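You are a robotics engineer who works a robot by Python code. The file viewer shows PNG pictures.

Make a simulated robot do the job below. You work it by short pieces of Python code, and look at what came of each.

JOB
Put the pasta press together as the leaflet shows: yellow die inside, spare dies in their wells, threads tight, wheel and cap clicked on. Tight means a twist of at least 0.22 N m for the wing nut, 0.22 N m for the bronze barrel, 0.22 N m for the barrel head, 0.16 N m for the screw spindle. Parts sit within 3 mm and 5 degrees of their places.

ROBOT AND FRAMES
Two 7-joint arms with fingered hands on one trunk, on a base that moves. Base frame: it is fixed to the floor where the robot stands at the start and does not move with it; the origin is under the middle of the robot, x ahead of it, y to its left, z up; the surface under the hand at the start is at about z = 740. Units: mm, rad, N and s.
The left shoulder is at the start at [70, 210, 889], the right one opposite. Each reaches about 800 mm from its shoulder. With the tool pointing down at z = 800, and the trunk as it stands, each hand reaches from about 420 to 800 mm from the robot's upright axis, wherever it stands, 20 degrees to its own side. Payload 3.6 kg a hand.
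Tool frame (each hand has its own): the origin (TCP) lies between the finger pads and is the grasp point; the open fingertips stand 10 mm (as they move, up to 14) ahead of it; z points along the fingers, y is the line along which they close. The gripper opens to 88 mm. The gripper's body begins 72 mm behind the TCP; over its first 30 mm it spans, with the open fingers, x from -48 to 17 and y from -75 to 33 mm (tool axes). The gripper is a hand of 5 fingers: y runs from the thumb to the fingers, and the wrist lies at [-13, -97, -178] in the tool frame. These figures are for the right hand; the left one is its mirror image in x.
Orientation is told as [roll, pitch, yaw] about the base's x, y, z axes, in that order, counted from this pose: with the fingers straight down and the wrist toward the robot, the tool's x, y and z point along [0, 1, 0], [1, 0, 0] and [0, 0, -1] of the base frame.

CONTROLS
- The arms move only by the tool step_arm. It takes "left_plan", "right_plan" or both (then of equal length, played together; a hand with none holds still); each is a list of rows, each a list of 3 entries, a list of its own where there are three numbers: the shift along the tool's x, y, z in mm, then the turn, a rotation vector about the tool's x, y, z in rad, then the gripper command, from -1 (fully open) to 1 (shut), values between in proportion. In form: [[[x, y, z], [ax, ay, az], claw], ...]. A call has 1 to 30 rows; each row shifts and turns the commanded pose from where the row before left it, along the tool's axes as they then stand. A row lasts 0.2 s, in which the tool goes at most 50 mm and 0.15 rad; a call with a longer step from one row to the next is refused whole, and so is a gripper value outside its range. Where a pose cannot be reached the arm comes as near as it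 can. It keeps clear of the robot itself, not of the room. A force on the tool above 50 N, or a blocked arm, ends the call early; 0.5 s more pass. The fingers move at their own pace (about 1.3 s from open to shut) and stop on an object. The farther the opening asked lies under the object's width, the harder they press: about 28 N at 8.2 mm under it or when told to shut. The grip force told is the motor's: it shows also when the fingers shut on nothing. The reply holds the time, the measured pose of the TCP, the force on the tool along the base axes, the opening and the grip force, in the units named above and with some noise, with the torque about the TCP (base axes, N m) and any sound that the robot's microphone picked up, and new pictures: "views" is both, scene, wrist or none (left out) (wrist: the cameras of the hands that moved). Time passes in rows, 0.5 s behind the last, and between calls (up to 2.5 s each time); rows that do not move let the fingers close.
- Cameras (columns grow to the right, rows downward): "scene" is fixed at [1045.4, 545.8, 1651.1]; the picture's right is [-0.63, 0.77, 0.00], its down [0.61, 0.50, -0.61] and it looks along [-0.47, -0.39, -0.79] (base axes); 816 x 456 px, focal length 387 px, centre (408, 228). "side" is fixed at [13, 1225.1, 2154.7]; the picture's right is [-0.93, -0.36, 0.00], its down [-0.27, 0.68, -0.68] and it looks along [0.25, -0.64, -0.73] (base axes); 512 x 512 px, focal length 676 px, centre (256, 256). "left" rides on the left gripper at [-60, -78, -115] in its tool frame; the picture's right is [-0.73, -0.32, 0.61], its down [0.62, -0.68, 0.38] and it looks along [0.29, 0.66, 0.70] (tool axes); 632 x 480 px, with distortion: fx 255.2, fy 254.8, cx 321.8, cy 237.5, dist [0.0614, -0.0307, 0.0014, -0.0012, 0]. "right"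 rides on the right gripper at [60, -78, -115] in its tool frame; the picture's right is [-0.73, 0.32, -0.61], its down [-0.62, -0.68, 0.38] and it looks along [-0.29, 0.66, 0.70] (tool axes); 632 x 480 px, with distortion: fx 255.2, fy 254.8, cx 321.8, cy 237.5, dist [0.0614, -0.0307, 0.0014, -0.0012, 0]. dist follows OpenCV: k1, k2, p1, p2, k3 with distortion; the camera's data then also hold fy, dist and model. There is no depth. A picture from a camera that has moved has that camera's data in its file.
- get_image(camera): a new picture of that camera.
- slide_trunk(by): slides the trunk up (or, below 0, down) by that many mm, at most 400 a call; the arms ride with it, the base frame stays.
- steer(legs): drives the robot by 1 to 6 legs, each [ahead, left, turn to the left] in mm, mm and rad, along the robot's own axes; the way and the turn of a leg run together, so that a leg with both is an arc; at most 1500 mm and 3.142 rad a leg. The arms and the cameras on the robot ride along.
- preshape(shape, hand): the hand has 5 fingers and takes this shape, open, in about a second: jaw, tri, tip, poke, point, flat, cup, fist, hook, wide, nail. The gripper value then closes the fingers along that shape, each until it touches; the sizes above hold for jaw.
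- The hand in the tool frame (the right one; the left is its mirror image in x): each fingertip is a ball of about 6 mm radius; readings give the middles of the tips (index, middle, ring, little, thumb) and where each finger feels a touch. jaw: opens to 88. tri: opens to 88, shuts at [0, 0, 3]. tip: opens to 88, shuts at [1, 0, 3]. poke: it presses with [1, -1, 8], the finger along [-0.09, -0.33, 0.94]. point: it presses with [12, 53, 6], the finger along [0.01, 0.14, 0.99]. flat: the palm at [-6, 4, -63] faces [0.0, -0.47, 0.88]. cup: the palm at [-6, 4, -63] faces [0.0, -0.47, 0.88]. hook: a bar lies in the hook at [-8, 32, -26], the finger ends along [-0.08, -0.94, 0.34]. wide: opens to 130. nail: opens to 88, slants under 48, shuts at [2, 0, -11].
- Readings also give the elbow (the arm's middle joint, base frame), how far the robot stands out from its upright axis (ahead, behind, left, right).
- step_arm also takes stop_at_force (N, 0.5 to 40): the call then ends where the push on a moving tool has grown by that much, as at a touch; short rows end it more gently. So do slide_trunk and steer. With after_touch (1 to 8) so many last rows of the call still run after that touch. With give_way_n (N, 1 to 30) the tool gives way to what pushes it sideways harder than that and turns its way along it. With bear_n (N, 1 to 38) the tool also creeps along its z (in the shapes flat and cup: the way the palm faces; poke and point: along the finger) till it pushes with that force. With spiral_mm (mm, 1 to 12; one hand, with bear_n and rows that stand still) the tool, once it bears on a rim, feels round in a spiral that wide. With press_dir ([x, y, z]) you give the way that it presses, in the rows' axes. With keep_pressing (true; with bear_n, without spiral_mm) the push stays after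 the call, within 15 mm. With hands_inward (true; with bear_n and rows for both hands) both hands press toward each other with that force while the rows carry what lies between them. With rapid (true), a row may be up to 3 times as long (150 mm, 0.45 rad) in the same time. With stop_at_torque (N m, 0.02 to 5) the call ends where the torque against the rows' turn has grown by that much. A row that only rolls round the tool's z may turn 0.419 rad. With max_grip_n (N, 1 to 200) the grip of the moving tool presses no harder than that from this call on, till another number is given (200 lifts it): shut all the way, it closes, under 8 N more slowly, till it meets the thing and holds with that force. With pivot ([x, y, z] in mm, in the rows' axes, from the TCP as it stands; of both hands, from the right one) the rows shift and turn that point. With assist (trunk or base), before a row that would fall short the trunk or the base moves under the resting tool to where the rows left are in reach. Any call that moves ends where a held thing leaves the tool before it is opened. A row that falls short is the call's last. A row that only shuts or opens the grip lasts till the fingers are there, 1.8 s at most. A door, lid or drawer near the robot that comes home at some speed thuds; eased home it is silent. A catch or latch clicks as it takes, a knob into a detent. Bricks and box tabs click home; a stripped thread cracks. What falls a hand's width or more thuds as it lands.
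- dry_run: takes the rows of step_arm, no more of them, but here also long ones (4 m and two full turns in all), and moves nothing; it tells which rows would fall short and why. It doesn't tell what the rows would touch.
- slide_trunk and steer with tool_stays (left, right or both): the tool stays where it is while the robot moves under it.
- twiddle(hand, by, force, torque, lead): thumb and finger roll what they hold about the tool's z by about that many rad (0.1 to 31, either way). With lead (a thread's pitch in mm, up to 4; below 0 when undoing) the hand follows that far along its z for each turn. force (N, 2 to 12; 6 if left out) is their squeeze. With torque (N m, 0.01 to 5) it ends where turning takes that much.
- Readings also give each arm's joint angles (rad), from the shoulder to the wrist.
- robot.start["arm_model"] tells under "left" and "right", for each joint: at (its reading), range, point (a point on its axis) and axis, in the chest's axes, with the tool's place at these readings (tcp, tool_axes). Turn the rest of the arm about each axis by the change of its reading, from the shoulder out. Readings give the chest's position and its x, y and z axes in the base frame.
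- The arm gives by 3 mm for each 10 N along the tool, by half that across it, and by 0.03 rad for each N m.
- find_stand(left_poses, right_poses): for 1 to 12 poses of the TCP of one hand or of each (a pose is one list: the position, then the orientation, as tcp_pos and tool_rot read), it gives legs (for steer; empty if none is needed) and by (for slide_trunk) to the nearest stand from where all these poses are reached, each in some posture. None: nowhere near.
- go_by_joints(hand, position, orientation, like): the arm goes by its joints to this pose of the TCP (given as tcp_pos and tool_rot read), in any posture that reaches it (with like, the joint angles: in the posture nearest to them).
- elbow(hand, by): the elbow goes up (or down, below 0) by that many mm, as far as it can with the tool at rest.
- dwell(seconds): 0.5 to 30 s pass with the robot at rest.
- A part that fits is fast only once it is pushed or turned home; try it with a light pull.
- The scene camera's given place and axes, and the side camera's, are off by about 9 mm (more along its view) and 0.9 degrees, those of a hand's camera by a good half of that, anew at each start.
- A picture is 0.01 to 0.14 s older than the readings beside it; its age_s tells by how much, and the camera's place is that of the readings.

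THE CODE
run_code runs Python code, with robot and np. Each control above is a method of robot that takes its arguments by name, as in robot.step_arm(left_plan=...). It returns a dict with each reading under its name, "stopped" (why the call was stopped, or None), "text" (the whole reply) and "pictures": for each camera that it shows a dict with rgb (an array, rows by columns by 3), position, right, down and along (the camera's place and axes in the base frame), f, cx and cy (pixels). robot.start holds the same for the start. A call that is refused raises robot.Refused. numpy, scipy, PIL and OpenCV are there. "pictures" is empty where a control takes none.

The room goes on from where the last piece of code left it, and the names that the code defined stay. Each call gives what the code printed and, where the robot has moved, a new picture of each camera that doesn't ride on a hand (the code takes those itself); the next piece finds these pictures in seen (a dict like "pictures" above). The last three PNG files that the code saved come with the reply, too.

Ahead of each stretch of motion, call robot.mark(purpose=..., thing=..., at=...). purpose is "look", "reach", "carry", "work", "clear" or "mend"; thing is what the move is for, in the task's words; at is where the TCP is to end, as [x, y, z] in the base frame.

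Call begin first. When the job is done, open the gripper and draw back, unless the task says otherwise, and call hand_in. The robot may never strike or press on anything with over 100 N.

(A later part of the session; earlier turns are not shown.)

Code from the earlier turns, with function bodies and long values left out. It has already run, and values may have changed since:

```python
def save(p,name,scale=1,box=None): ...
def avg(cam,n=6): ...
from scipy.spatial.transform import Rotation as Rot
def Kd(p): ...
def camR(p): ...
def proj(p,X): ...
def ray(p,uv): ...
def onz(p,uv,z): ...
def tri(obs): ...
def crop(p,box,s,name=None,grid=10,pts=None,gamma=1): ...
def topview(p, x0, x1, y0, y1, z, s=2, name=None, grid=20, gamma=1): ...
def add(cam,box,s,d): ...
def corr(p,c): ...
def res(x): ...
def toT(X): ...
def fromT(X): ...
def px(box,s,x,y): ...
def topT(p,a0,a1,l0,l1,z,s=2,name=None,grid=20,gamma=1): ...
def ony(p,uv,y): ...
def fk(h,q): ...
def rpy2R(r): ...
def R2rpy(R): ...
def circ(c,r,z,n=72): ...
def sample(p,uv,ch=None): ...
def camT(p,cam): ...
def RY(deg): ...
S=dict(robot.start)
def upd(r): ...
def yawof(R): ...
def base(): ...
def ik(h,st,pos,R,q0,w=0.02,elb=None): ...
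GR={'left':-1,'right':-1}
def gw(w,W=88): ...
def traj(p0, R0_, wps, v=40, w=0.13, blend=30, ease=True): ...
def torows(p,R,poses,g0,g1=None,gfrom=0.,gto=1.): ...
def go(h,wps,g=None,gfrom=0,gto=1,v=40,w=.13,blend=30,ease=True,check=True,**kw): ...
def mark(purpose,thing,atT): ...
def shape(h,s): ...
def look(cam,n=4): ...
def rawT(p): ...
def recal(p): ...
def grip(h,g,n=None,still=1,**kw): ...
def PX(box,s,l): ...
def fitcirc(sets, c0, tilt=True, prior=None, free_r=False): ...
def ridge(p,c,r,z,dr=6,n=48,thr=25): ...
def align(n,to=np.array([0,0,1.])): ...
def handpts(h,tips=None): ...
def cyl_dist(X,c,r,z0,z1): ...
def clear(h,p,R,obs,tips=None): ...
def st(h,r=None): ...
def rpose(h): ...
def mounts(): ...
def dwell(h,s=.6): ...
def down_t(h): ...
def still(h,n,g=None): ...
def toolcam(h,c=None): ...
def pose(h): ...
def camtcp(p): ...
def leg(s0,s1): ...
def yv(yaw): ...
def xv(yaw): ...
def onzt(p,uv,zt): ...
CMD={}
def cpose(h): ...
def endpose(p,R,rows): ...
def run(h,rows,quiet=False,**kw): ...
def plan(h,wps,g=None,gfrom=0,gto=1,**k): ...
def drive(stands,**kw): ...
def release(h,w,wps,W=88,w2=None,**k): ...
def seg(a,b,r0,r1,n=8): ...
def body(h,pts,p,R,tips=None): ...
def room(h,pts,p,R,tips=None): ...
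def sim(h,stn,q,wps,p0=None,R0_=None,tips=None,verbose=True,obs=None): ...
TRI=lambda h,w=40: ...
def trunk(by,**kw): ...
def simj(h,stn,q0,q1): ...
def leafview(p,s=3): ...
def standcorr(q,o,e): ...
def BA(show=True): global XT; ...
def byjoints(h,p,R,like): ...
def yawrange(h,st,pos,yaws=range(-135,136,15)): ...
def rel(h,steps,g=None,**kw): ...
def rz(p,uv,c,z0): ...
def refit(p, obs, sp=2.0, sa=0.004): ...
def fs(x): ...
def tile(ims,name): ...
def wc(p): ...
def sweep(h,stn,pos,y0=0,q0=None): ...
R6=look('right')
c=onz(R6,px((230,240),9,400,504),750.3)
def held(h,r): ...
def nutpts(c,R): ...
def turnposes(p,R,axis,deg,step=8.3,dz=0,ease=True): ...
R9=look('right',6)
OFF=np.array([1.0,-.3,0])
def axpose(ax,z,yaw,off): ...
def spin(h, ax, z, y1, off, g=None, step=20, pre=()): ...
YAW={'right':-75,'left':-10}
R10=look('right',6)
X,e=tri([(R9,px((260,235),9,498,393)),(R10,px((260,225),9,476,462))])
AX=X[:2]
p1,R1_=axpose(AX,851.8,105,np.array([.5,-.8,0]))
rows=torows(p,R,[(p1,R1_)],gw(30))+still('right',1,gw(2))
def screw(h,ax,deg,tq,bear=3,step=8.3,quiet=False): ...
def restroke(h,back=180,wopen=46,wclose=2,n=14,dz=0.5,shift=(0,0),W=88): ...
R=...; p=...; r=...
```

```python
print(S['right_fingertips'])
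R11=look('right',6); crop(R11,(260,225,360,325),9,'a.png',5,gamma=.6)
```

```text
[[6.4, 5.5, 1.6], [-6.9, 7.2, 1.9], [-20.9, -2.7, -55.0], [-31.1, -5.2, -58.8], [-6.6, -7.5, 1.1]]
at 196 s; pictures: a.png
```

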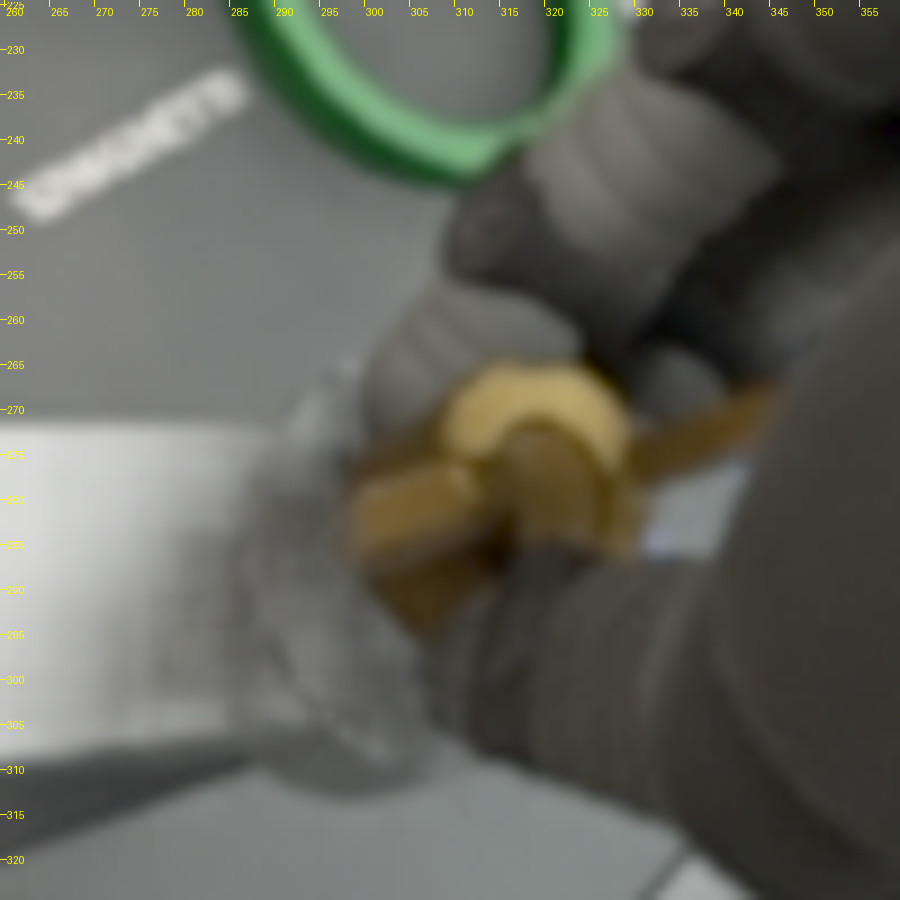

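```python
b=(260,225); pc,Rc=camtcp(R11)
for zt in (-2,-5,-8):
    X,Xt=onzt(R11,px(b,9,545,485),zt); A,At=onzt(R11,px(b,9,460,482),zt-10.7); B,Bt=onzt(R11,px(b,9,790,400),zt-10.7)
    print(zt,X,Xt,At,Bt,np.linalg.norm((At-Xt)[:2]),np.degrees(np.arctan2(*(At-Xt)[1::-1])))
tips=np.array(S['right_fingertips'])[[0,1,4]]
crop(R11,(280,245,360,315),12,'a.png',5,proj(R11,tips@Rc.T+pc),gamma=.5)
r=dwell('right',.6)
```

```text
-2 [381.21 140.78 848.43] [-2.5   4.14 -2.  ] [  8.49  -7.38 -12.7 ] [-12.28  15.43 -12.7 ] 15.922435621999268 -46.388559109459386
-5 [381.81 143.34 851.45] [-0.95  1.99 -5.  ] [  9.88  -9.44 -15.7 ] [-10.32  12.75 -15.7 ] 15.744345470811595 -46.52005874987332
-8 [382.41 145.91 854.47] [ 0.59 -0.17 -8.  ] [ 11.27 -11.49 -18.7 ] [ -8.36  10.08 -18.7 ] 15.566340150207237 -46.65456658046642
right: p=[382.3 145.1 847.4] yaw=-68.3 tilt=[0.6 0.3] w=7.0 gf=13.8 F=[1.3 2.8 3.3] T=[0.043, 0.028, 0.04] elb=[ 292.   11. 1218.] q=[2.225, 0.093, -2.278, 2.021, 1.784, -1.408, 2.829]
   >> None ['right_mean force: [1.51, 1.99, 3.8]', 'right_touch: [[6.2, 4.7, 2.2], [-8.9, 8.6, 5.3], -, -, [-6.4, -8.8, 2.4]]']
at 196 s; pictures: scene, side, a.png
```

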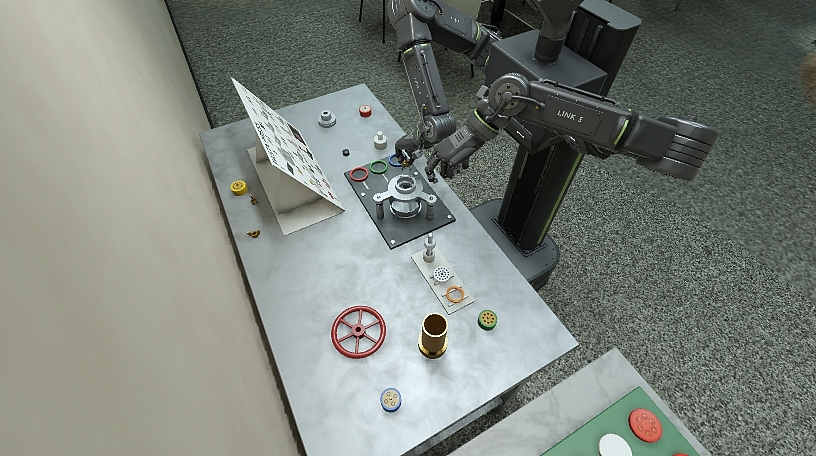

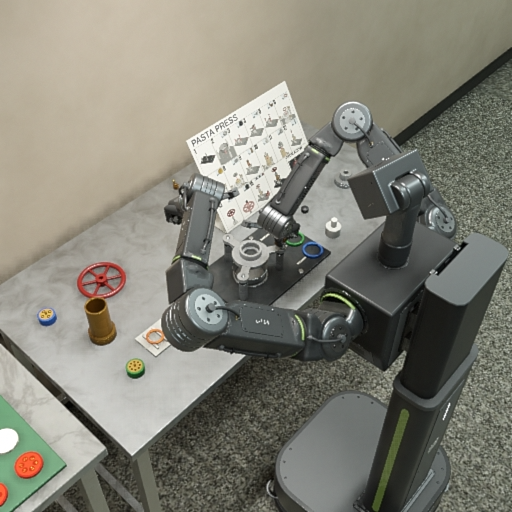

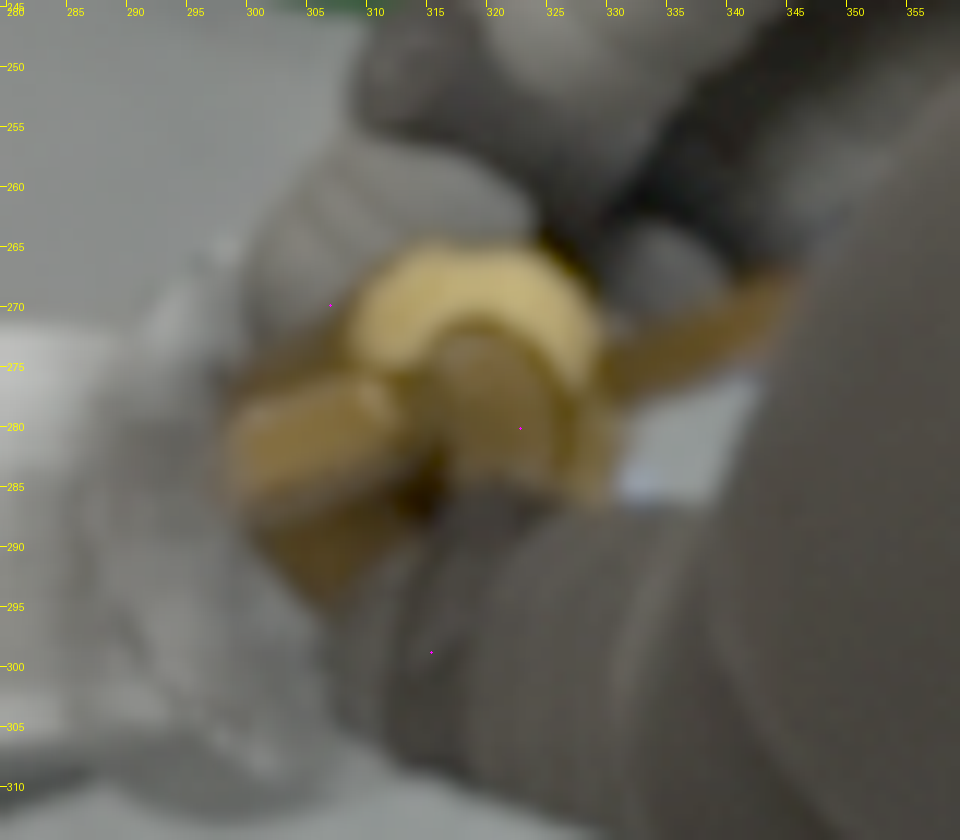

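```python
AX=np.array([382.3,146.0])
CMD.pop('right',None)
rows=spin('right',AX,853,140,np.array([.5,-.8,0]),gw(46),pre=still('right',1,gw(46)))
print(robot.dry_run(right_plan=rows)['text'][:100])
r=run('right',rows)
R12=look('right',6); crop(R12,(260,225,360,325),9,'a.png',5,gamma=.6)
S7=look('scene',10); D7=look('side',10)
tile([crop(S7,(392,148,420,182),16,None,5,proj(S7,np.vstack([circ(AX,8.8,854,12),circ(AX,15,838,16)])),gamma=.7),crop(D7,(265,228,295,262),16,None,5,proj(D7,np.vstack([circ(AX,8.8,854,12),circ(AX,15,838,16)])),gamma=.7)],'b.png')
```

```text
every row is in reach
right fingertips at the last pose, as now bent (base frame): [[400.0, -2.0, 85
right: p=[380.8 145.7 852. ] yaw=140.2 tilt=[-0.3 -0.1] w=46.8 gf=0.1 F=[-0.8 -1.1 -0.3] T=[-0.023, -0.052, 0.0] elb=[ 299. -146. 1083.] q=[1.752, 0.639, -1.848, 1.717, 2.353, -1.307, -1.531]
   >> None ['right zturn: [1.222, -0.698]']
at 201 s; pictures: scene, side, a.png, b.png
```

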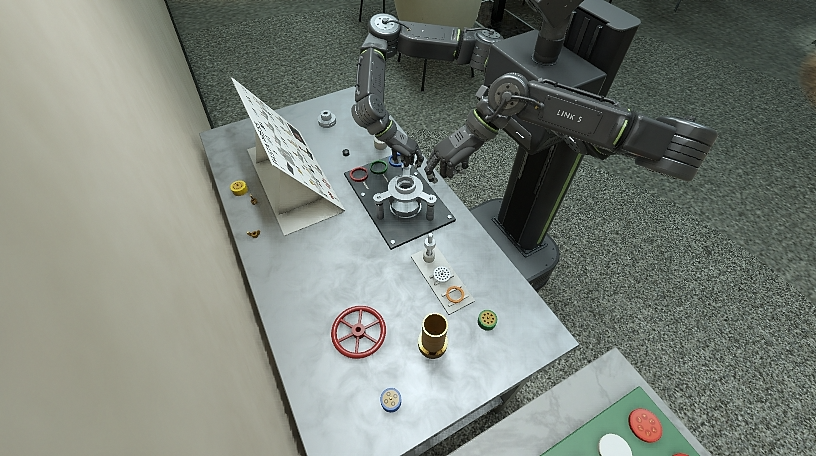

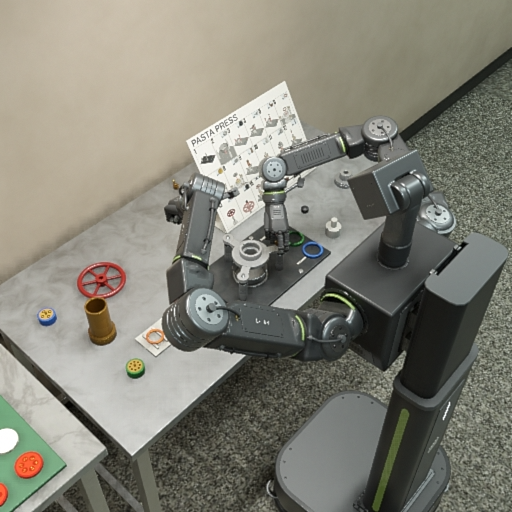

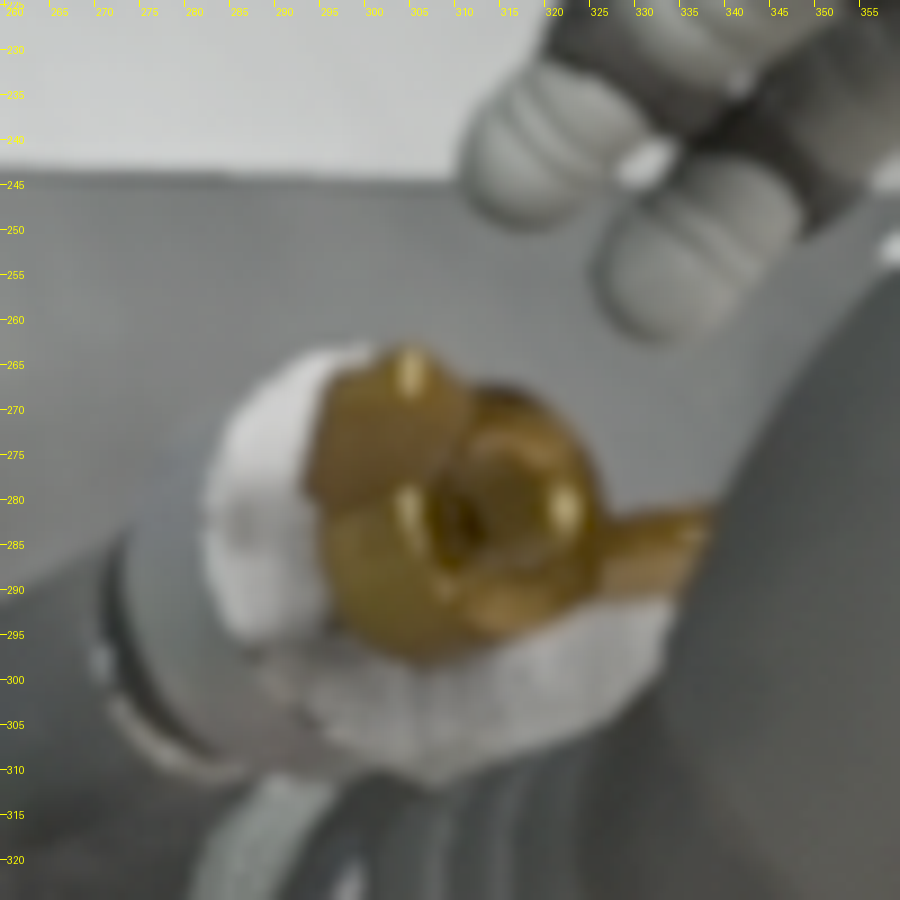

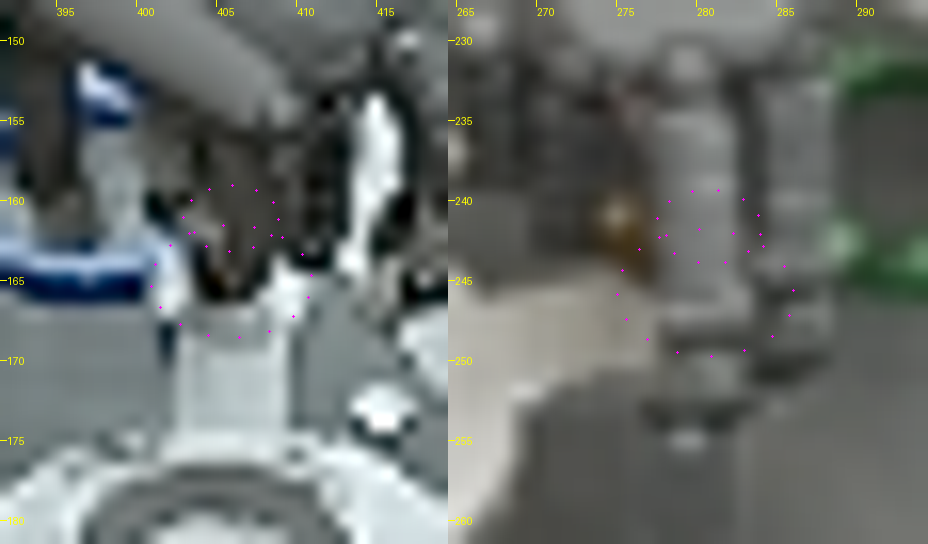

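```python
b=(260,225)
X,e=tri([(R11,px(b,9,545,485)),(R12,px(b,9,507,507))]); print('top',X,e)
print('foot',rz(R12,PX(b,9,[(320,545),(345,620),(400,660),(440,665)]),X,842))
print('pad',rz(R12,PX(b,9,[(205,520),(225,420),(290,358),(360,345),(210,590),(240,635)]),X,839))
print('hubtop',rz(R12,PX(b,9,[(490,385),(560,420),(600,500),(590,590),(520,637),(450,610),(405,530)]),X,853))
pad9=PX(b,9,[(180,500),(200,410),(240,320),(310,255),(400,222),(190,590),(250,690),(340,748)])
print('pad R10',rz(R10,pad9,X,839),'foot R10',rz(R10,PX(b,9,[(283,480),(300,560),(350,620),(410,632)]),X,842))
print('on table: foot',rz(R6,PX((230,240),9,[(246,480),(250,560),(290,620),(340,637)]),c,740),'top',rz(R6,PX((230,240),9,[(297,520),(330,590),(410,617),(495,500),(460,420),(400,397)]),c,750))
A=onz(R12,px(b,9,410,372),X[2]+10.7); print('wing dir',np.degrees(np.arctan2(*(A-X)[1::-1])),np.linalg.norm((A-X)[:2]))
```

```text
top [381.66 145.99 854.74] [array([0.9, 1. ]), array([0.1, 1.3])]
foot (array([  7.3, 843.1]), np.float64(0.23))
pad (array([ 16.5, 843.5]), np.float64(1.02))
hubtop (array([  8.6, 855. ]), np.float64(0.8))
pad R10 (array([ 19.6, 851.8]), np.float64(1.18)) foot R10 (array([  7.1, 843.9]), np.float64(1.15))
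on table: foot (array([  9.1, 741. ]), np.float64(0.55)) top (array([  9.1, 750.1]), np.float64(0.28))
wing dir -117.36911021088835 15.795656191482303
at 201 s; pictures: none, as the robot has not moved
```

```python
PITCH=2.5
def screw(h,ax,deg,tq,step=8.3,pitch=PITCH,**kw):
    p,R=cpose(h); rows=torows(p,R,turnposes(p,R,ax,-deg,step,dz=-pitch*deg/360),GR[h])
    t=robot.dry_run(**{h+'_plan':rows[:30]})['text']
    if not t.startswith('every row'): print('DRY:',t[:400]); return None
    y0=yawof(R); r=run(h,rows,stop_at_torque=tq,**kw)
    dy=(y0-yawof(pose(h)[1])+20)%360-20; YAW[h]-=dy; print('   tips',S[h+'_fingertips'],'turned',round(dy,1),'yaw',round(YAW[h],1)); return r
p,R=cpose('right')
r=run('right',torows(p,R,[(p+[.6,.9,.3],R)],gw(30))+still('right',2,gw(0)),max_grip_n=14)
p,R=cpose('right'); r=screw('right',p+R@[.5,-.8,0],205,.2)
R13=look('right',6); crop(R13,(260,225,360,325),7,'a.png',5,gamma=.6)
```

```text
right: p=[381.7 147.9 851.6] yaw=140.1 tilt=[-0.3 -0.2] w=8.7 gf=11.0 F=[ 0.1 -0.7 -0.9] T=[0.0, 0.0, -0.01] elb=[ 297. -142. 1084.] q=[1.751, 0.634, -1.85, 1.714, 2.351, -1.306, -1.527]
   >> None ['right_mean force: [0.25, 0.28, 0.75]', 'right_touch: [[5.5, 5.7, 2.8], [-5.3, 5.8, 4.3], -, -, [-0.4, -10.0, 3.5]]', 'right zturn: [1.222, -0.698]']
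right: p=[380.4 144.5 850.4] yaw=-64.8 tilt=[ 0.5 -0.1] w=8.3 gf=13.9 F=[-5.2 -0.8  0.5] T=[0.009, 0.004, 0.05] elb=[ 280.   24. 1234.] q=[2.297, 0.045, -2.33, 2.044, 1.806, -1.323, 2.775]
   >> None ['right_touch: [[6.0, 5.7, 3.8], [-5.4, 6.2, 3.6], -, -, [1.5, -9.0, 2.2]]', 'right zturn: [0.873, -1.92]']
   tips [[7.5, 8.6, 2.4], [-7.2, 7.8, 3.1], [-21.2, -3.9, -55.1], [-30.9, -4.8, -58.6], [-0.1, -12.7, 1.6]] turned 204.9 yaw -64.9
at 209 s; pictures: scene, side, a.png
```

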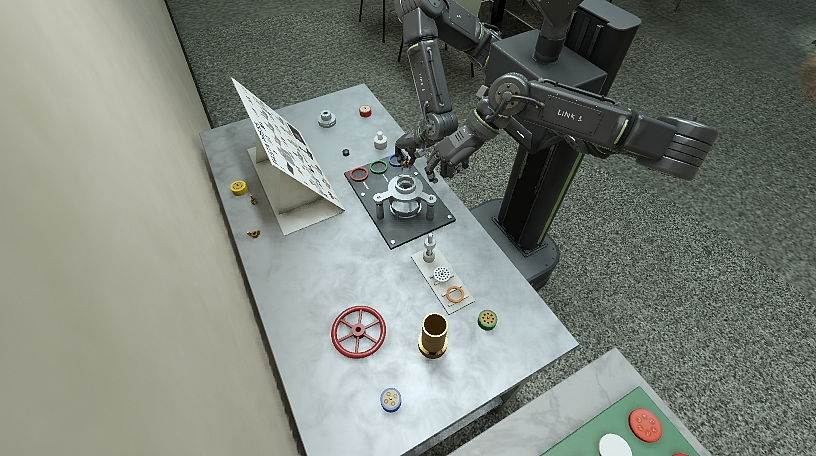

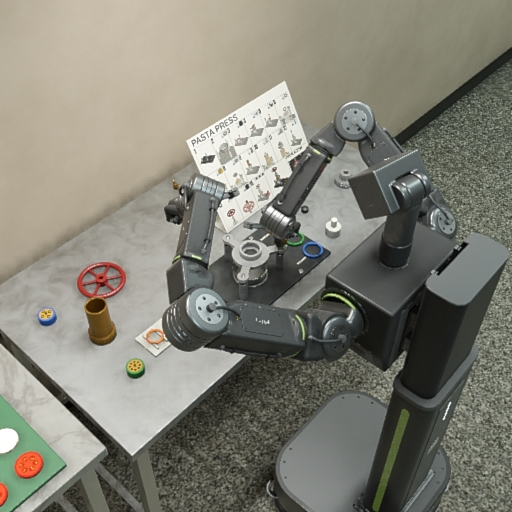

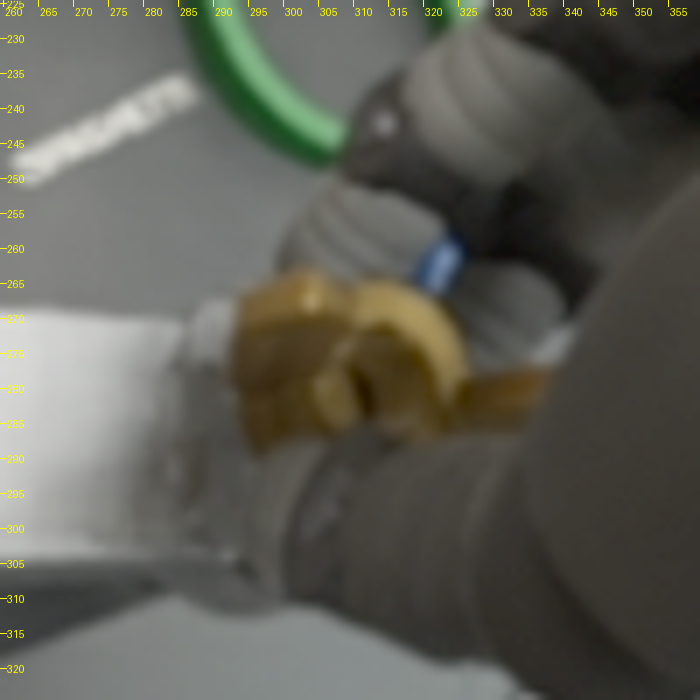

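```python
def wingang(p,uv_hole,uv_apex,zt=-2.5):
    X,Xt=onzt(p,uv_hole,zt); A,At=onzt(p,uv_apex,zt-10.7); return np.degrees(np.arctan2(*(At-Xt)[1::-1])).round(0),Xt.round(1)
print(wingang(R13,px(b,7,385,375),px(b,7,313,297)))
r=restroke('right',200,dz=0,shift=(-.3,0),wclose=0)
if r is not None and held('right',r):
    p,R=cpose('right'); r=screw('right',p+R@[.8,-.8,0],200,.15)
R13=look('right',6); crop(R13,(260,225,360,325),7,'a.png',5,gamma=.6)
```

```text
(np.float64(-24.0), array([ 1.4,  1.4, -2.5]))
right: p=[380.3 144.8 850.3] yaw=135.1 tilt=[-0.   0.1] w=8.8 gf=14.1 F=[-3.3 -1.8 -0.1] T=[0.011, 0.026, 0.0] elb=[ 294. -153. 1075.] q=[1.724, 0.677, -1.822, 1.751, 2.314, -1.262, -1.45]
   >> None ['right_mean force: [-2.54, 1.11, 0.07]', 'right_touch: [[5.9, 4.2, 3.0], [-6.7, 7.8, 2.9], -, -, [-0.4, -7.7, 1.7]]', 'right zturn: [1.047, -0.873]']
right: p=[382.8 145.7 848.5] yaw=-64.7 tilt=[-0.   0.3] w=6.0 gf=14.2 F=[4.3 4.9 3.4] T=[-0.017, -0.039, 0.03] elb=[ 278.   21. 1232.] q=[2.286, 0.056, -2.328, 2.042, 1.801, -1.323, 2.772]
   >> None ['right_touch: [[7.5, 4.5, 4.4], [-5.2, 5.8, 2.7], -, -, [1.8, -8.8, 2.4]]', 'right zturn: [0.873, -1.92]']
   tips [[7.9, 4.0, 3.2], [-7.7, 7.1, 2.2], [-22.4, -4.1, -55.3], [-31.4, -4.5, -58.5], [2.3, -10.3, 2.2]] turned 199.8 yaw -64.7
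at 222 s; pictures: scene, side, a.png
```

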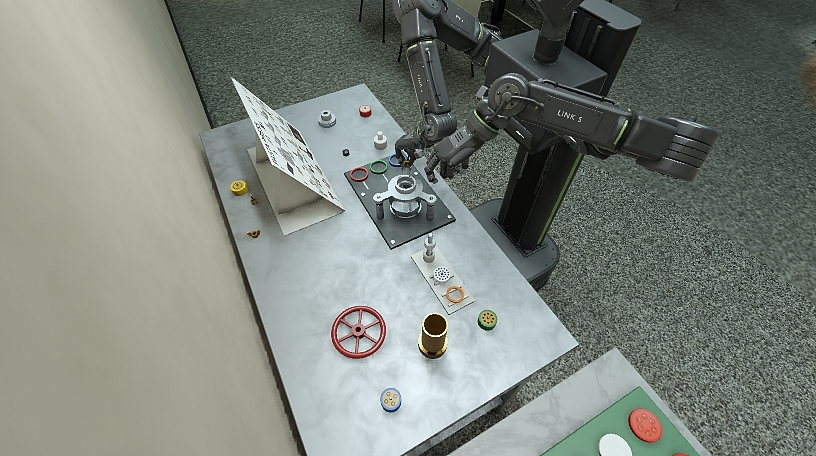

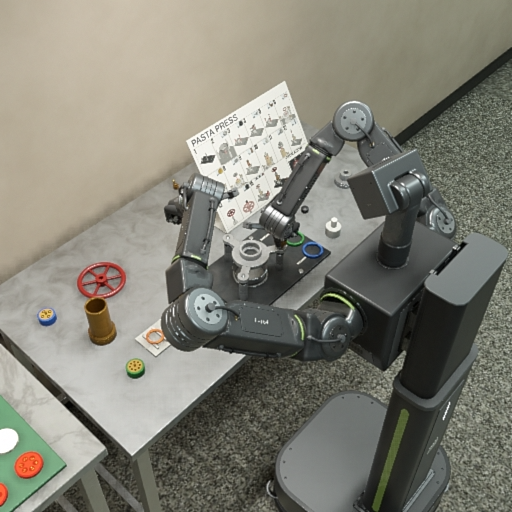

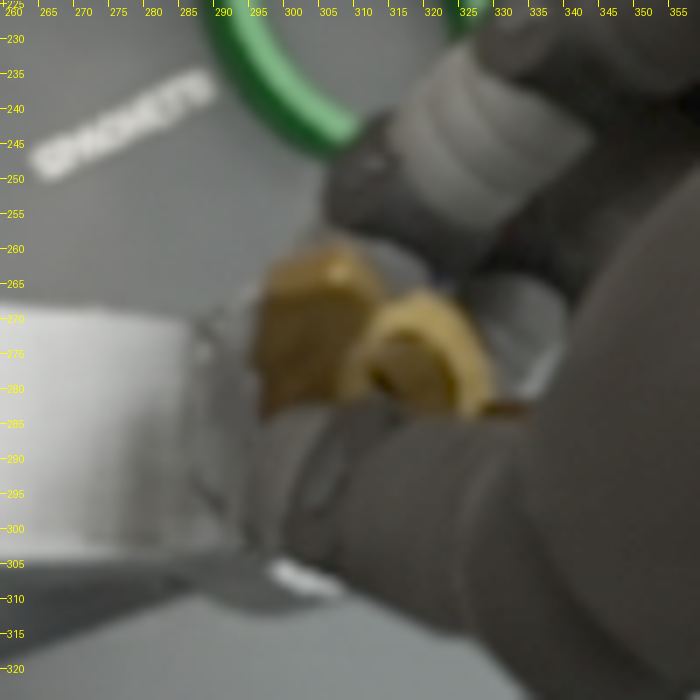

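```python
print(wingang(R13,px(b,7,412,382),px(b,7,338,270),-4))
r=restroke('right',190,dz=2,shift=(0,0),wclose=0,n=12)
R14=look('right',4)
if r is not None and held('right',r):
    p,R=cpose('right'); r=screw('right',p+R@[.5,-.5,0],195,.12,pitch=1)
R13=look('right',6); tile([crop(R14,(270,235,350,315),7,None,5,gamma=.6),crop(R13,(270,235,350,315),7,None,5,gamma=.6)],'a.png')
```

```text
(np.float64(-13.0), array([-0.6,  1.5, -4. ]))
right: p=[380.5 142.9 849.8] yaw=125.2 tilt=[-0.4 -0.1] w=11.7 gf=11.9 F=[-1.1 -0.1  0.6] T=[0.013, 0.048, -0.01] elb=[ 284. -170. 1079.] q=[1.73, 0.73, -1.833, 1.806, 2.285, -1.157, -1.302]
   >> None ['right_mean force: [-0.7, 0.25, 0.41]', 'right_touch: [[5.1, 7.6, 4.2], [-7.0, 9.5, 1.9], -, -, [0.1, -5.9, 2.3]]', 'right zturn: [1.047, -1.047]']
right: p=[381.3 144.9 849.4] yaw=-69.5 tilt=[0.  0.1] w=8.6 gf=12.3 F=[0.4 9.2 0.9] T=[0.041, 0.005, 0.03] elb=[ 276.   28. 1234.] q=[2.3, 0.03, -2.349, 2.014, 1.871, -1.316, 2.798]
   >> None ['right_touch: [[6.1, 6.0, 2.9], [-7.7, 5.9, 1.9], -, -, [-1.8, -10.4, 3.1]]', 'right zturn: [0.698, -2.094]']
   tips [[8.6, 8.3, 3.2], [-7.2, 10.0, 2.0], [-21.2, -3.6, -55.3], [-30.9, -4.8, -59.0], [-1.7, -13.0, 3.0]] turned 194.7 yaw -69.3
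at 235 s; pictures: scene, side, a.png
```

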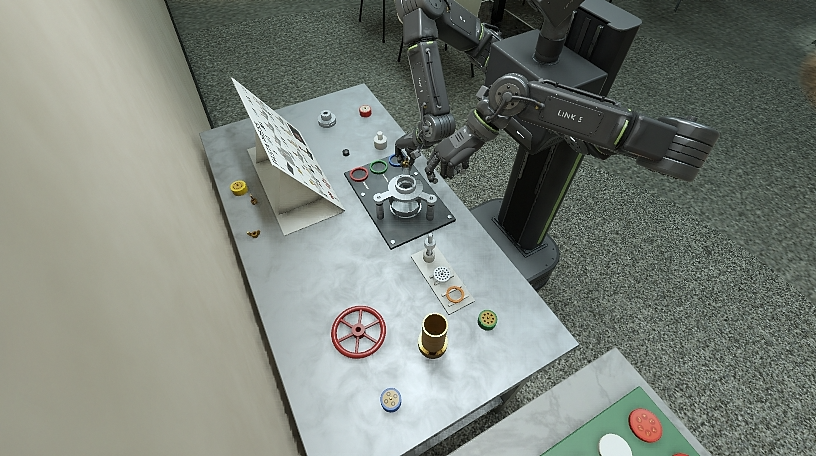

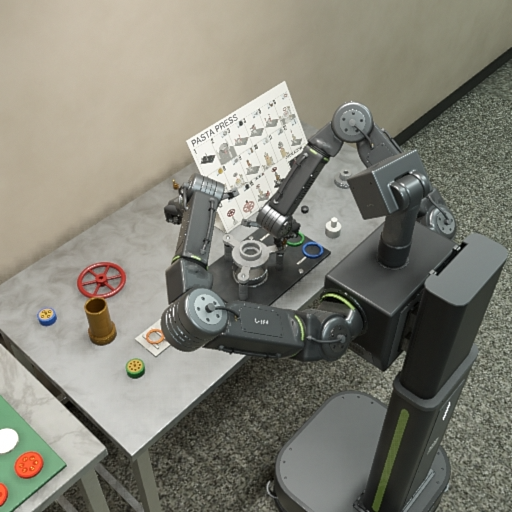

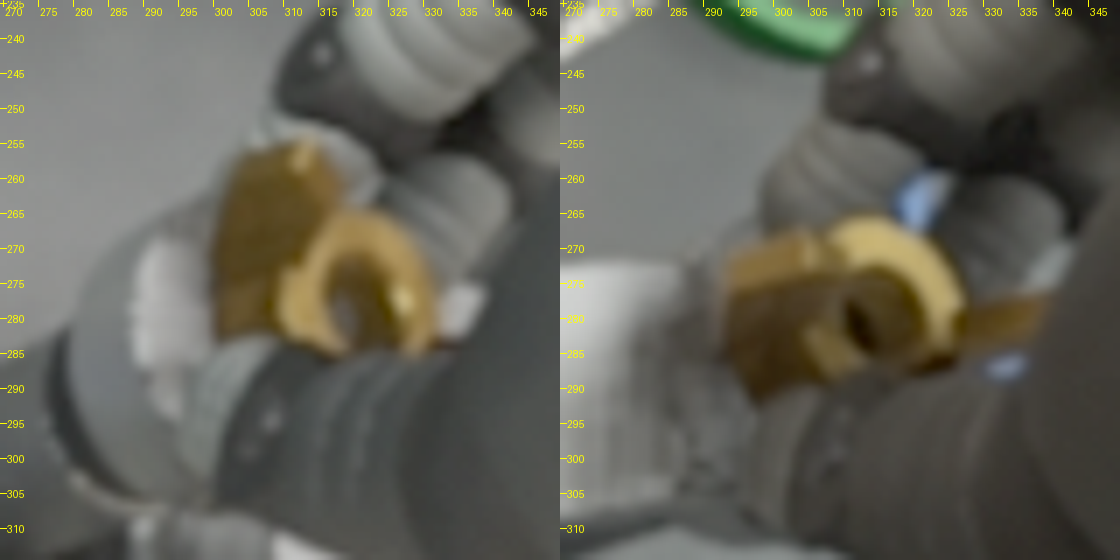

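```python
b=(270,235)
print(tri([(R14,px(b,7,362,305)),(R13,px(b,7,325,312))]))
print(wingang(R14,px(b,7,362,305),px(b,7,303,157),-3),wingang(R13,px(b,7,325,312),px(b,7,250,250),-3))
print(camtcp(R14)[0],camtcp(R13)[0],CMD.get('right'))
```

```text
(array([381.06, 145.99, 854.87]), [array([0.4, 1.8]), array([1. , 1.5])])
(np.float64(0.0), array([-2.6,  4.2, -3. ])) (np.float64(-29.0), array([ 0.4,  1.1, -3. ]))
[380.21 142.87 850.12] [380.89 145.07 849.73] (array([380.63, 142.19, 850.17]), array([[ 0.94,  0.35,  0.  ],
       [ 0.35, -0.94, -0.  ],
       [ 0.  ,  0.  , -1.  ]]), None)
at 235 s; pictures: none, as the robot has not moved
```

```python
r=rel('right',[[0,0,z] for z in (1,2,3,4,5)],stop_at_force=4)
print(S['right_fingertips'])
R15=look('right',6); tile([crop(R13,(270,235,350,315),7,None,5,gamma=.6),crop(R15,(270,235,350,315),7,None,5,gamma=.6)],'a.png')
```

```text
right: p=[382.1 144.2 849.6] yaw=-69.5 tilt=[0.1 0.3] w=9.5 gf=11.9 F=[-0.1  7.   0.6] T=[0.021, 0.03, 0.01] elb=[ 276.   28. 1234.] q=[2.3, 0.031, -2.347, 2.014, 1.871, -1.316, 2.8]
   >> stopped in row 4 (right hand): the force on the tool changed by as much as was asked; the commanded pose now lies on the row's line, as far along as the tool got ['right_touch: [[6.4, 6.6, 2.3], [-6.0, 6.6, 1.9], -, -, [0.4, -10.2, 1.6]]', 'right zturn: [0.698, -2.094]', "stopped in row 4 (right hand): the force on the tool changed by as much as was asked; the commanded pose now lies on the row's line, as far along as the tool got"]
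[[8.4, 7.6, 2.9], [-7.2, 10.0, 2.0], [-21.2, -3.6, -55.3], [-30.9, -4.8, -59.0], [-1.2, -13.5, 2.2]]
at 236 s; pictures: scene, side, a.png
```

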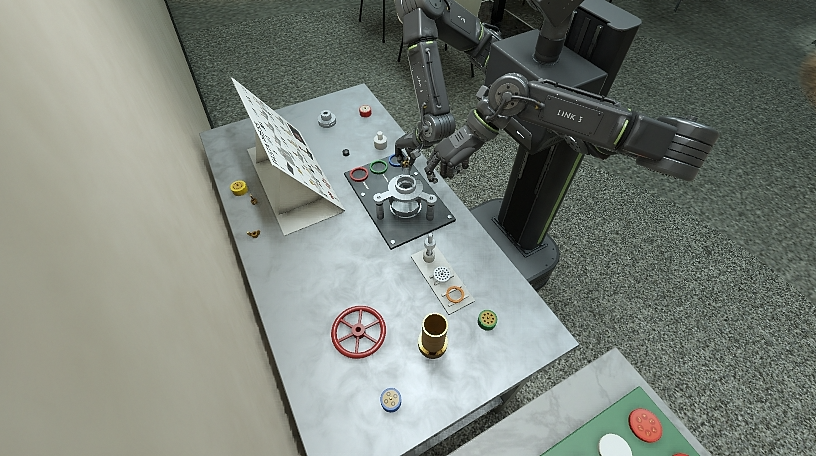

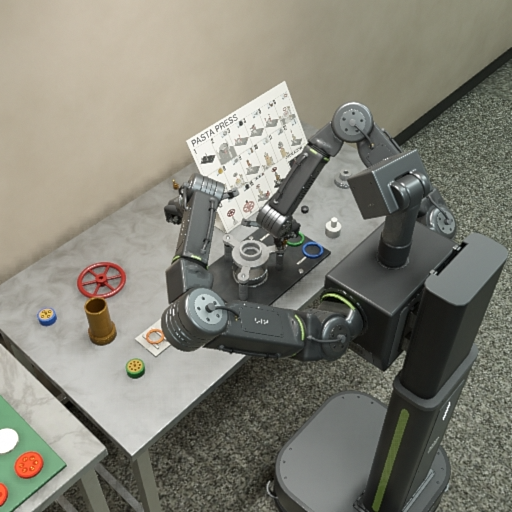

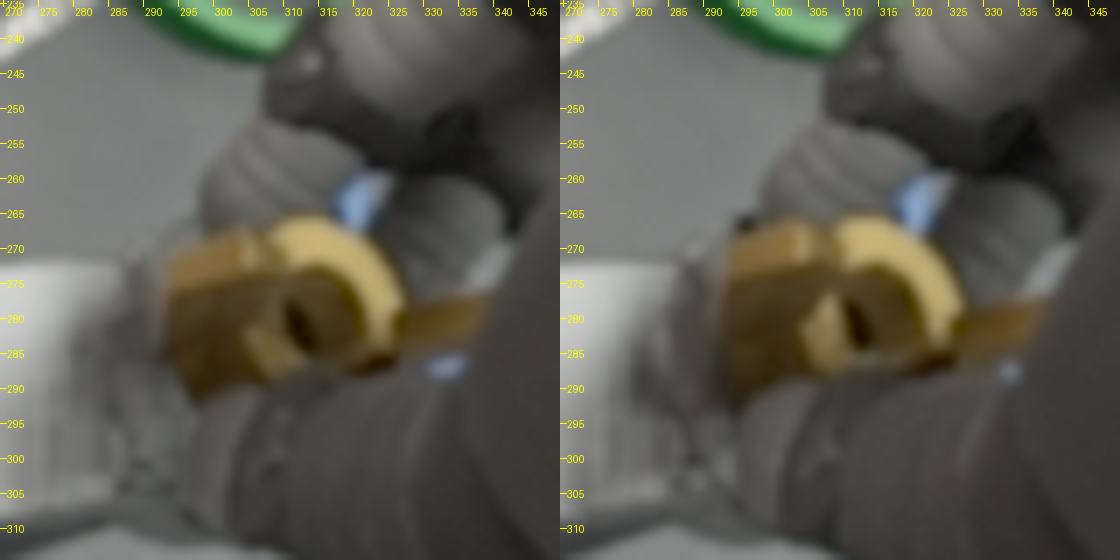

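```python
AX=np.array([382.0,146.0])
p,R=cpose('right')
st0=AX+16.5*yv(-40)
r=release('right',44,[(25,None),([*st0,895],20)],v=25,w=.145,blend=15)
shape('right','poke')
R16=look('right',6); crop(R16,(200,190,400,360),5,'a.png',10,gamma=.6)
```

```text
Traceback (most recent call last):
  File "code93", line 5, in <module>
    r=release('right',44,[(25,None),([*st0,895],20)],v=25,w=.145,blend=15)
TypeError: release() got multiple values for argument 'w'
at 236 s; pictures: none, as the robot has not moved
```

```python
def release(h,width,wps,W=88,w2=None,**k):
    p,R=cpose(h); wps=[(p+np.array([0,0,q]) if np.isscalar(q) else q,y) for q,y in wps]
    rows=still(h,1,gw(width,W))+torows(p,R,traj(p,R,wps,**k),gw(width,W),None if w2 is None else gw(w2,W),.4,1)
    return run(h,rows)
r=release('right',44,[(25,None),([*st0,895],20)],v=25,w=.14,blend=15)
shape('right','poke')
R16=look('right',6); crop(R16,(200,190,400,360),5,'a.png',10,gamma=.6)
```

```text
right: p=[393.  131.8 896.5] yaw=19.7 tilt=[ 0.2 -0.8] w=44.2 gf=0.1 F=[-0.4  0.3  0.3] T=[-0.022, 0.002, -0.01] elb=[ 237. -172. 1189.] q=[2.267, 0.731, -2.201, 2.361, 1.145, -0.951, 1.445]
   >> None ['right zturn: [2.094, -2.443]']
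right: p=[392.9 131.8 896.6] yaw=19.7 tilt=[ 0.1 -0.8] w=0.1 gf=0.1 F=[-0.2  0.   0.9] T=[0.015, 0.017, -0.01] elb=[ 237. -170. 1188.] q=[2.269, 0.731, -2.201, 2.361, 1.145, -0.951, 1.447]
[[1.1, 3.9, 3.9], [-8.2, -3.8, -38.1], [-21.1, -5.4, -42.3], [-33.0, -7.0, -46.2], [9.8, 1.7, -33.0]]
at 243 s; pictures: scene, side, a.png
```

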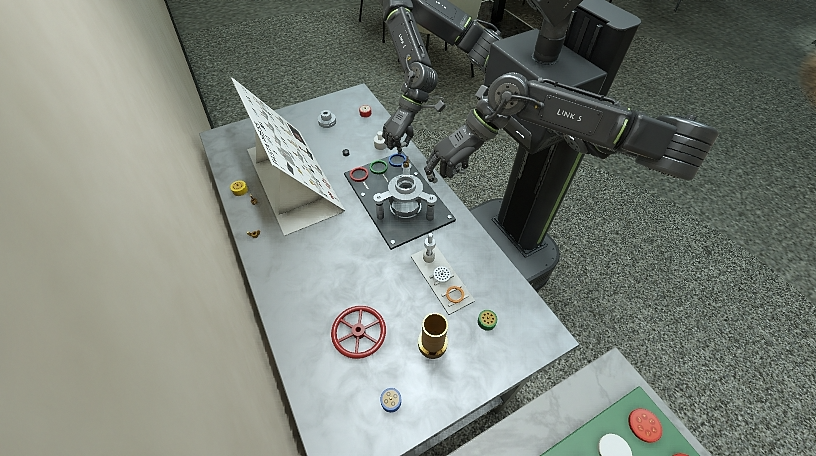

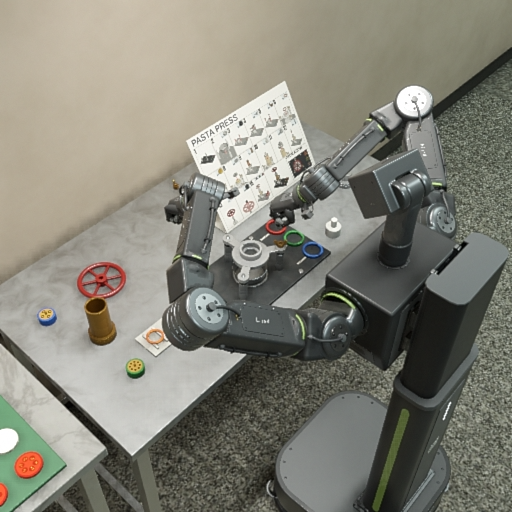

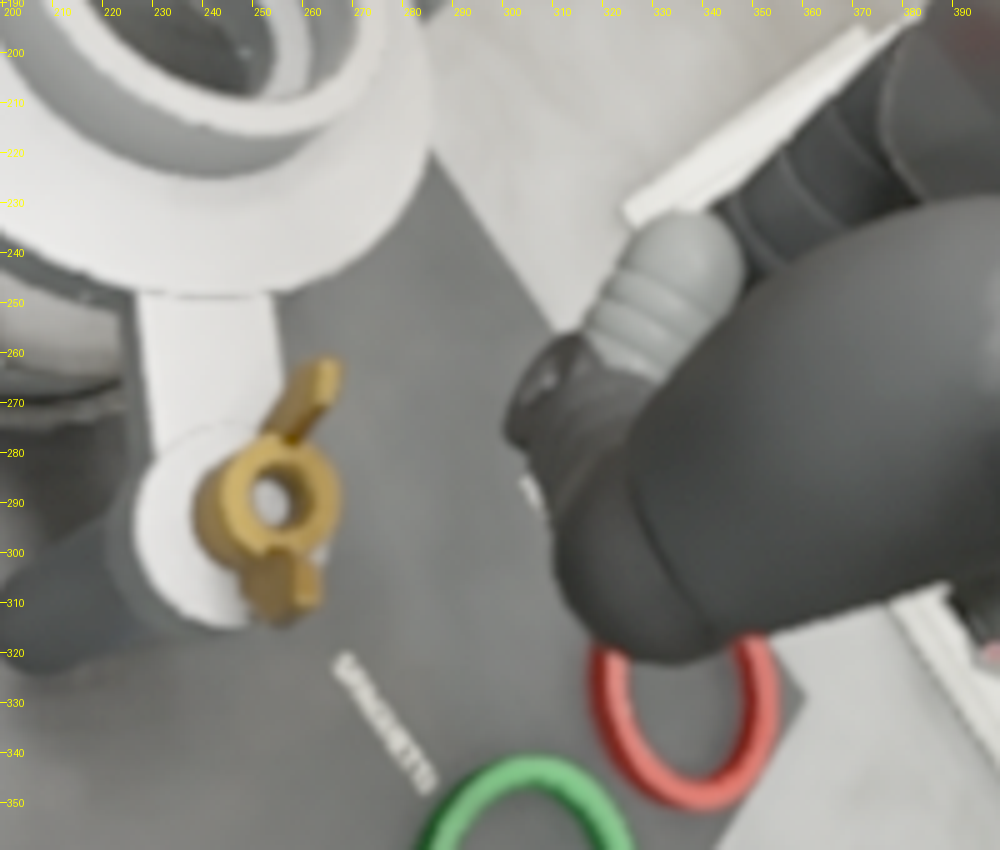

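```python
b=(200,190)
hub=onz(R16,px(b,5,281,497),854.5); ap=onz(R16,PX(b,5,[(328,372),(308,585)]),865.2); print(hub,ap,np.degrees(np.arctan2(*(ap[0]-ap[1])[1::-1])),'pad',onz(R16,px(b,5,228,525),839))
AX=np.array([382.2,146.3])
def tiltR(yaw,deg): return RY(yaw)@Rot.from_euler('x',-deg,degrees=True).as_matrix()
Rp=tiltR(20,10); print('finger dir',Rp@[-.09,-.33,.94])
TIP={'right':np.array([1.1,3.6,3.6]),'left':np.array([-1.1,3.6,3.6])}
def fpos(h,ax,ang,z,Rp,rad=15.5): return np.r_[ax+rad*yv(ang),z]-Rp@TIP[h]
mark('work','wing nut',fpos('right',AX,-40,854,Rp))
r=go('right',[(fpos('right',AX,-40,875,Rp),Rp),(fpos('right',AX,-40,854,Rp),Rp)],v=15,blend=6)
def circle(h,ax,a0,deg,z0,Rp,rad=15.5,step=24,pitch=1.25,**kw):
    p,R=cpose(h); n=int(np.ceil(deg/step)); a=np.arange(1,n+1)*deg/n
    rows=torows(p,R,[(fpos(h,ax,a0-x,z0-pitch*x/360,Rp,rad),Rp) for x in a],GR[h])
    r=run(h,rows,**kw); fstate(h,ax); return r
def fstate(h,ax):
    p,R=pose(h); t=p+R@np.array(S[h+'_fingertips'][0]); d=t[:2]-ax; F=toT(S[h+'_wrist_force']); T=toT(S[h+'_ft_torque'])
    tq=T[2]+np.cross(p[:2]-ax,F[:2])/1000
    print('   tip',S[h+'_fingertips'][0],'r %.1f ang %.0f z %.1f'%(np.linalg.norm(d),np.degrees(np.arctan2(d[1],d[0])),t[2]),'torque about stud %.3f'%tq)
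fstate('right',AX)
r=circle('right',AX,-40,360,854,Rp,stop_at_force=6)
R17=look('right',6); crop(R17,(240,210,360,330),7,'a.png',10,gamma=.6)
```

```text
[381.49 146.78 854.5 ] [[392.06 157.49 865.2 ]
 [371.92 136.77 865.2 ]] 45.802597064382006 pad [380.53 146.86 839.  ]
finger dir [-0.12 -0.14 -0.98]
right: p=[389.2 132.1 857.2] yaw=20.0 tilt=[9.3 3.2] w=0.1 gf=0.0 F=[-0.6 -0.4 -0.6] T=[-0.004, 0.009, 0.0] elb=[ 252. -190. 1135.] q=[2.044, 0.806, -2.192, 2.482, 0.649, -1.065, 1.679]
   >> None ['right zturn: [2.094, -0.698]']
   tip [2.4, 0.8, 3.3] r 13.7 ang -57 z 854.1 torque about stud -0.011
right: p=[380.8 128.2 855.8] yaw=20.0 tilt=[9.3 3.2] w=0.1 gf=0.1 F=[ 0.9  0.9 -0.6] T=[-0.017, 0.015, 0.03] elb=[ 250. -197. 1134.] q=[2.042, 0.827, -2.196, 2.517, 0.635, -1.082, 1.682]
   >> None ['right hand out of reach, approached as far as the arm can: row 3 (row 3: joint 4 at its end (1 is at the shoulder); short by 6.0 mm and 0.0 rad)', 'right zturn: [1.92, -0.698]']
   tip [2.4, 0.8, 3.3] r 15.5 ang -94 z 852.7 torque about stud 0.046
at 245 s; pictures: scene, side, a.png
```

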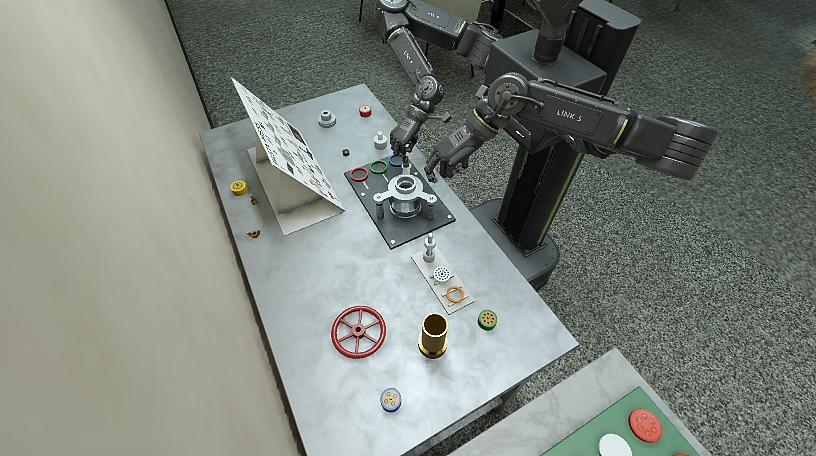

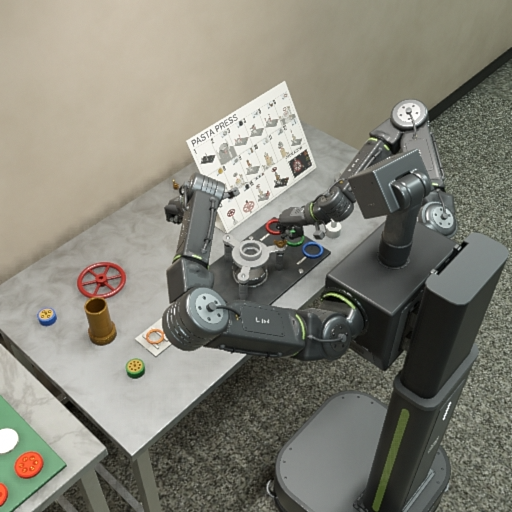

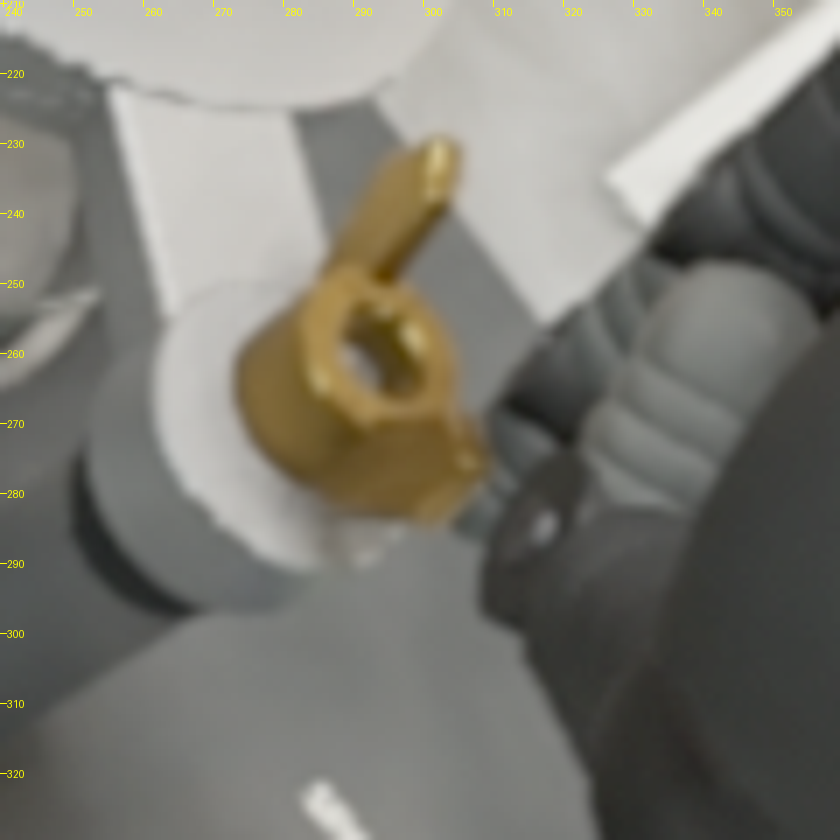

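```python
CMD.pop('right',None)
TIP={'right':np.array([2.0,1.2,3.4]),'left':np.array([-2.0,1.2,3.4])}
AX=np.array([381.8,146.5])
p,R=cpose('right')
poses=[(fpos('right',AX,-92,853.5,tiltR(y,10)),tiltR(y,10)) for y in (28,36,44)]
poses+=[(fpos('right',AX,-92-a,853.5,tiltR(y,10)),tiltR(y,10)) for y,a in ((52,15),(60,35))]
Rp=tiltR(60,10)
poses+=[(fpos('right',AX,-127-a,853.5-a/360,Rp),Rp) for a in np.arange(24,361,24)]
rows=torows(p,R,poses,GR['right']); t=robot.dry_run(right_plan=rows)['text']; print(t[:200])
if t.startswith('every'):
    r=run('right',rows,stop_at_force=6); fstate('right',AX)
R17=look('right',6); crop(R17,(240,210,360,330),7,'a.png',10,gamma=.6)
```

```text
every row is in reach
right fingertips at the last pose, as now bent (base frame): [[395.0, -12.0, 853.0], [392.0, -26.0, 895.0], [398.0, -40.0, 901.0], [402.0, -49.0, 906.0], [386.0, -15.0, 889.0]]
right: p=[384.  127.1 856.5] yaw=60.0 tilt=[4.7 8.6] w=0.1 gf=0.1 F=[0.1 0.1 0.3] T=[-0.007, 0.019, 0.02] elb=[ 202. -244. 1098.] q=[1.974, 1.058, -2.135, 2.306, 1.325, -0.487, 0.337]
   >> stopped in row 20 (right hand): the force on the tool changed by as much as was asked; the commanded pose now lies on the row's line, as far along as the tool got ['right zturn: [2.967, 0.0]', "stopped in row 20 (right hand): the force on the tool changed by as much as was asked; the commanded pose now lies on the row's line, as far along as the tool got"]
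   tip [2.8, -4.5, 0.2] r 21.9 ang -96 z 855.5 torque about stud 0.021
at 251 s; pictures: scene, side, a.png
```

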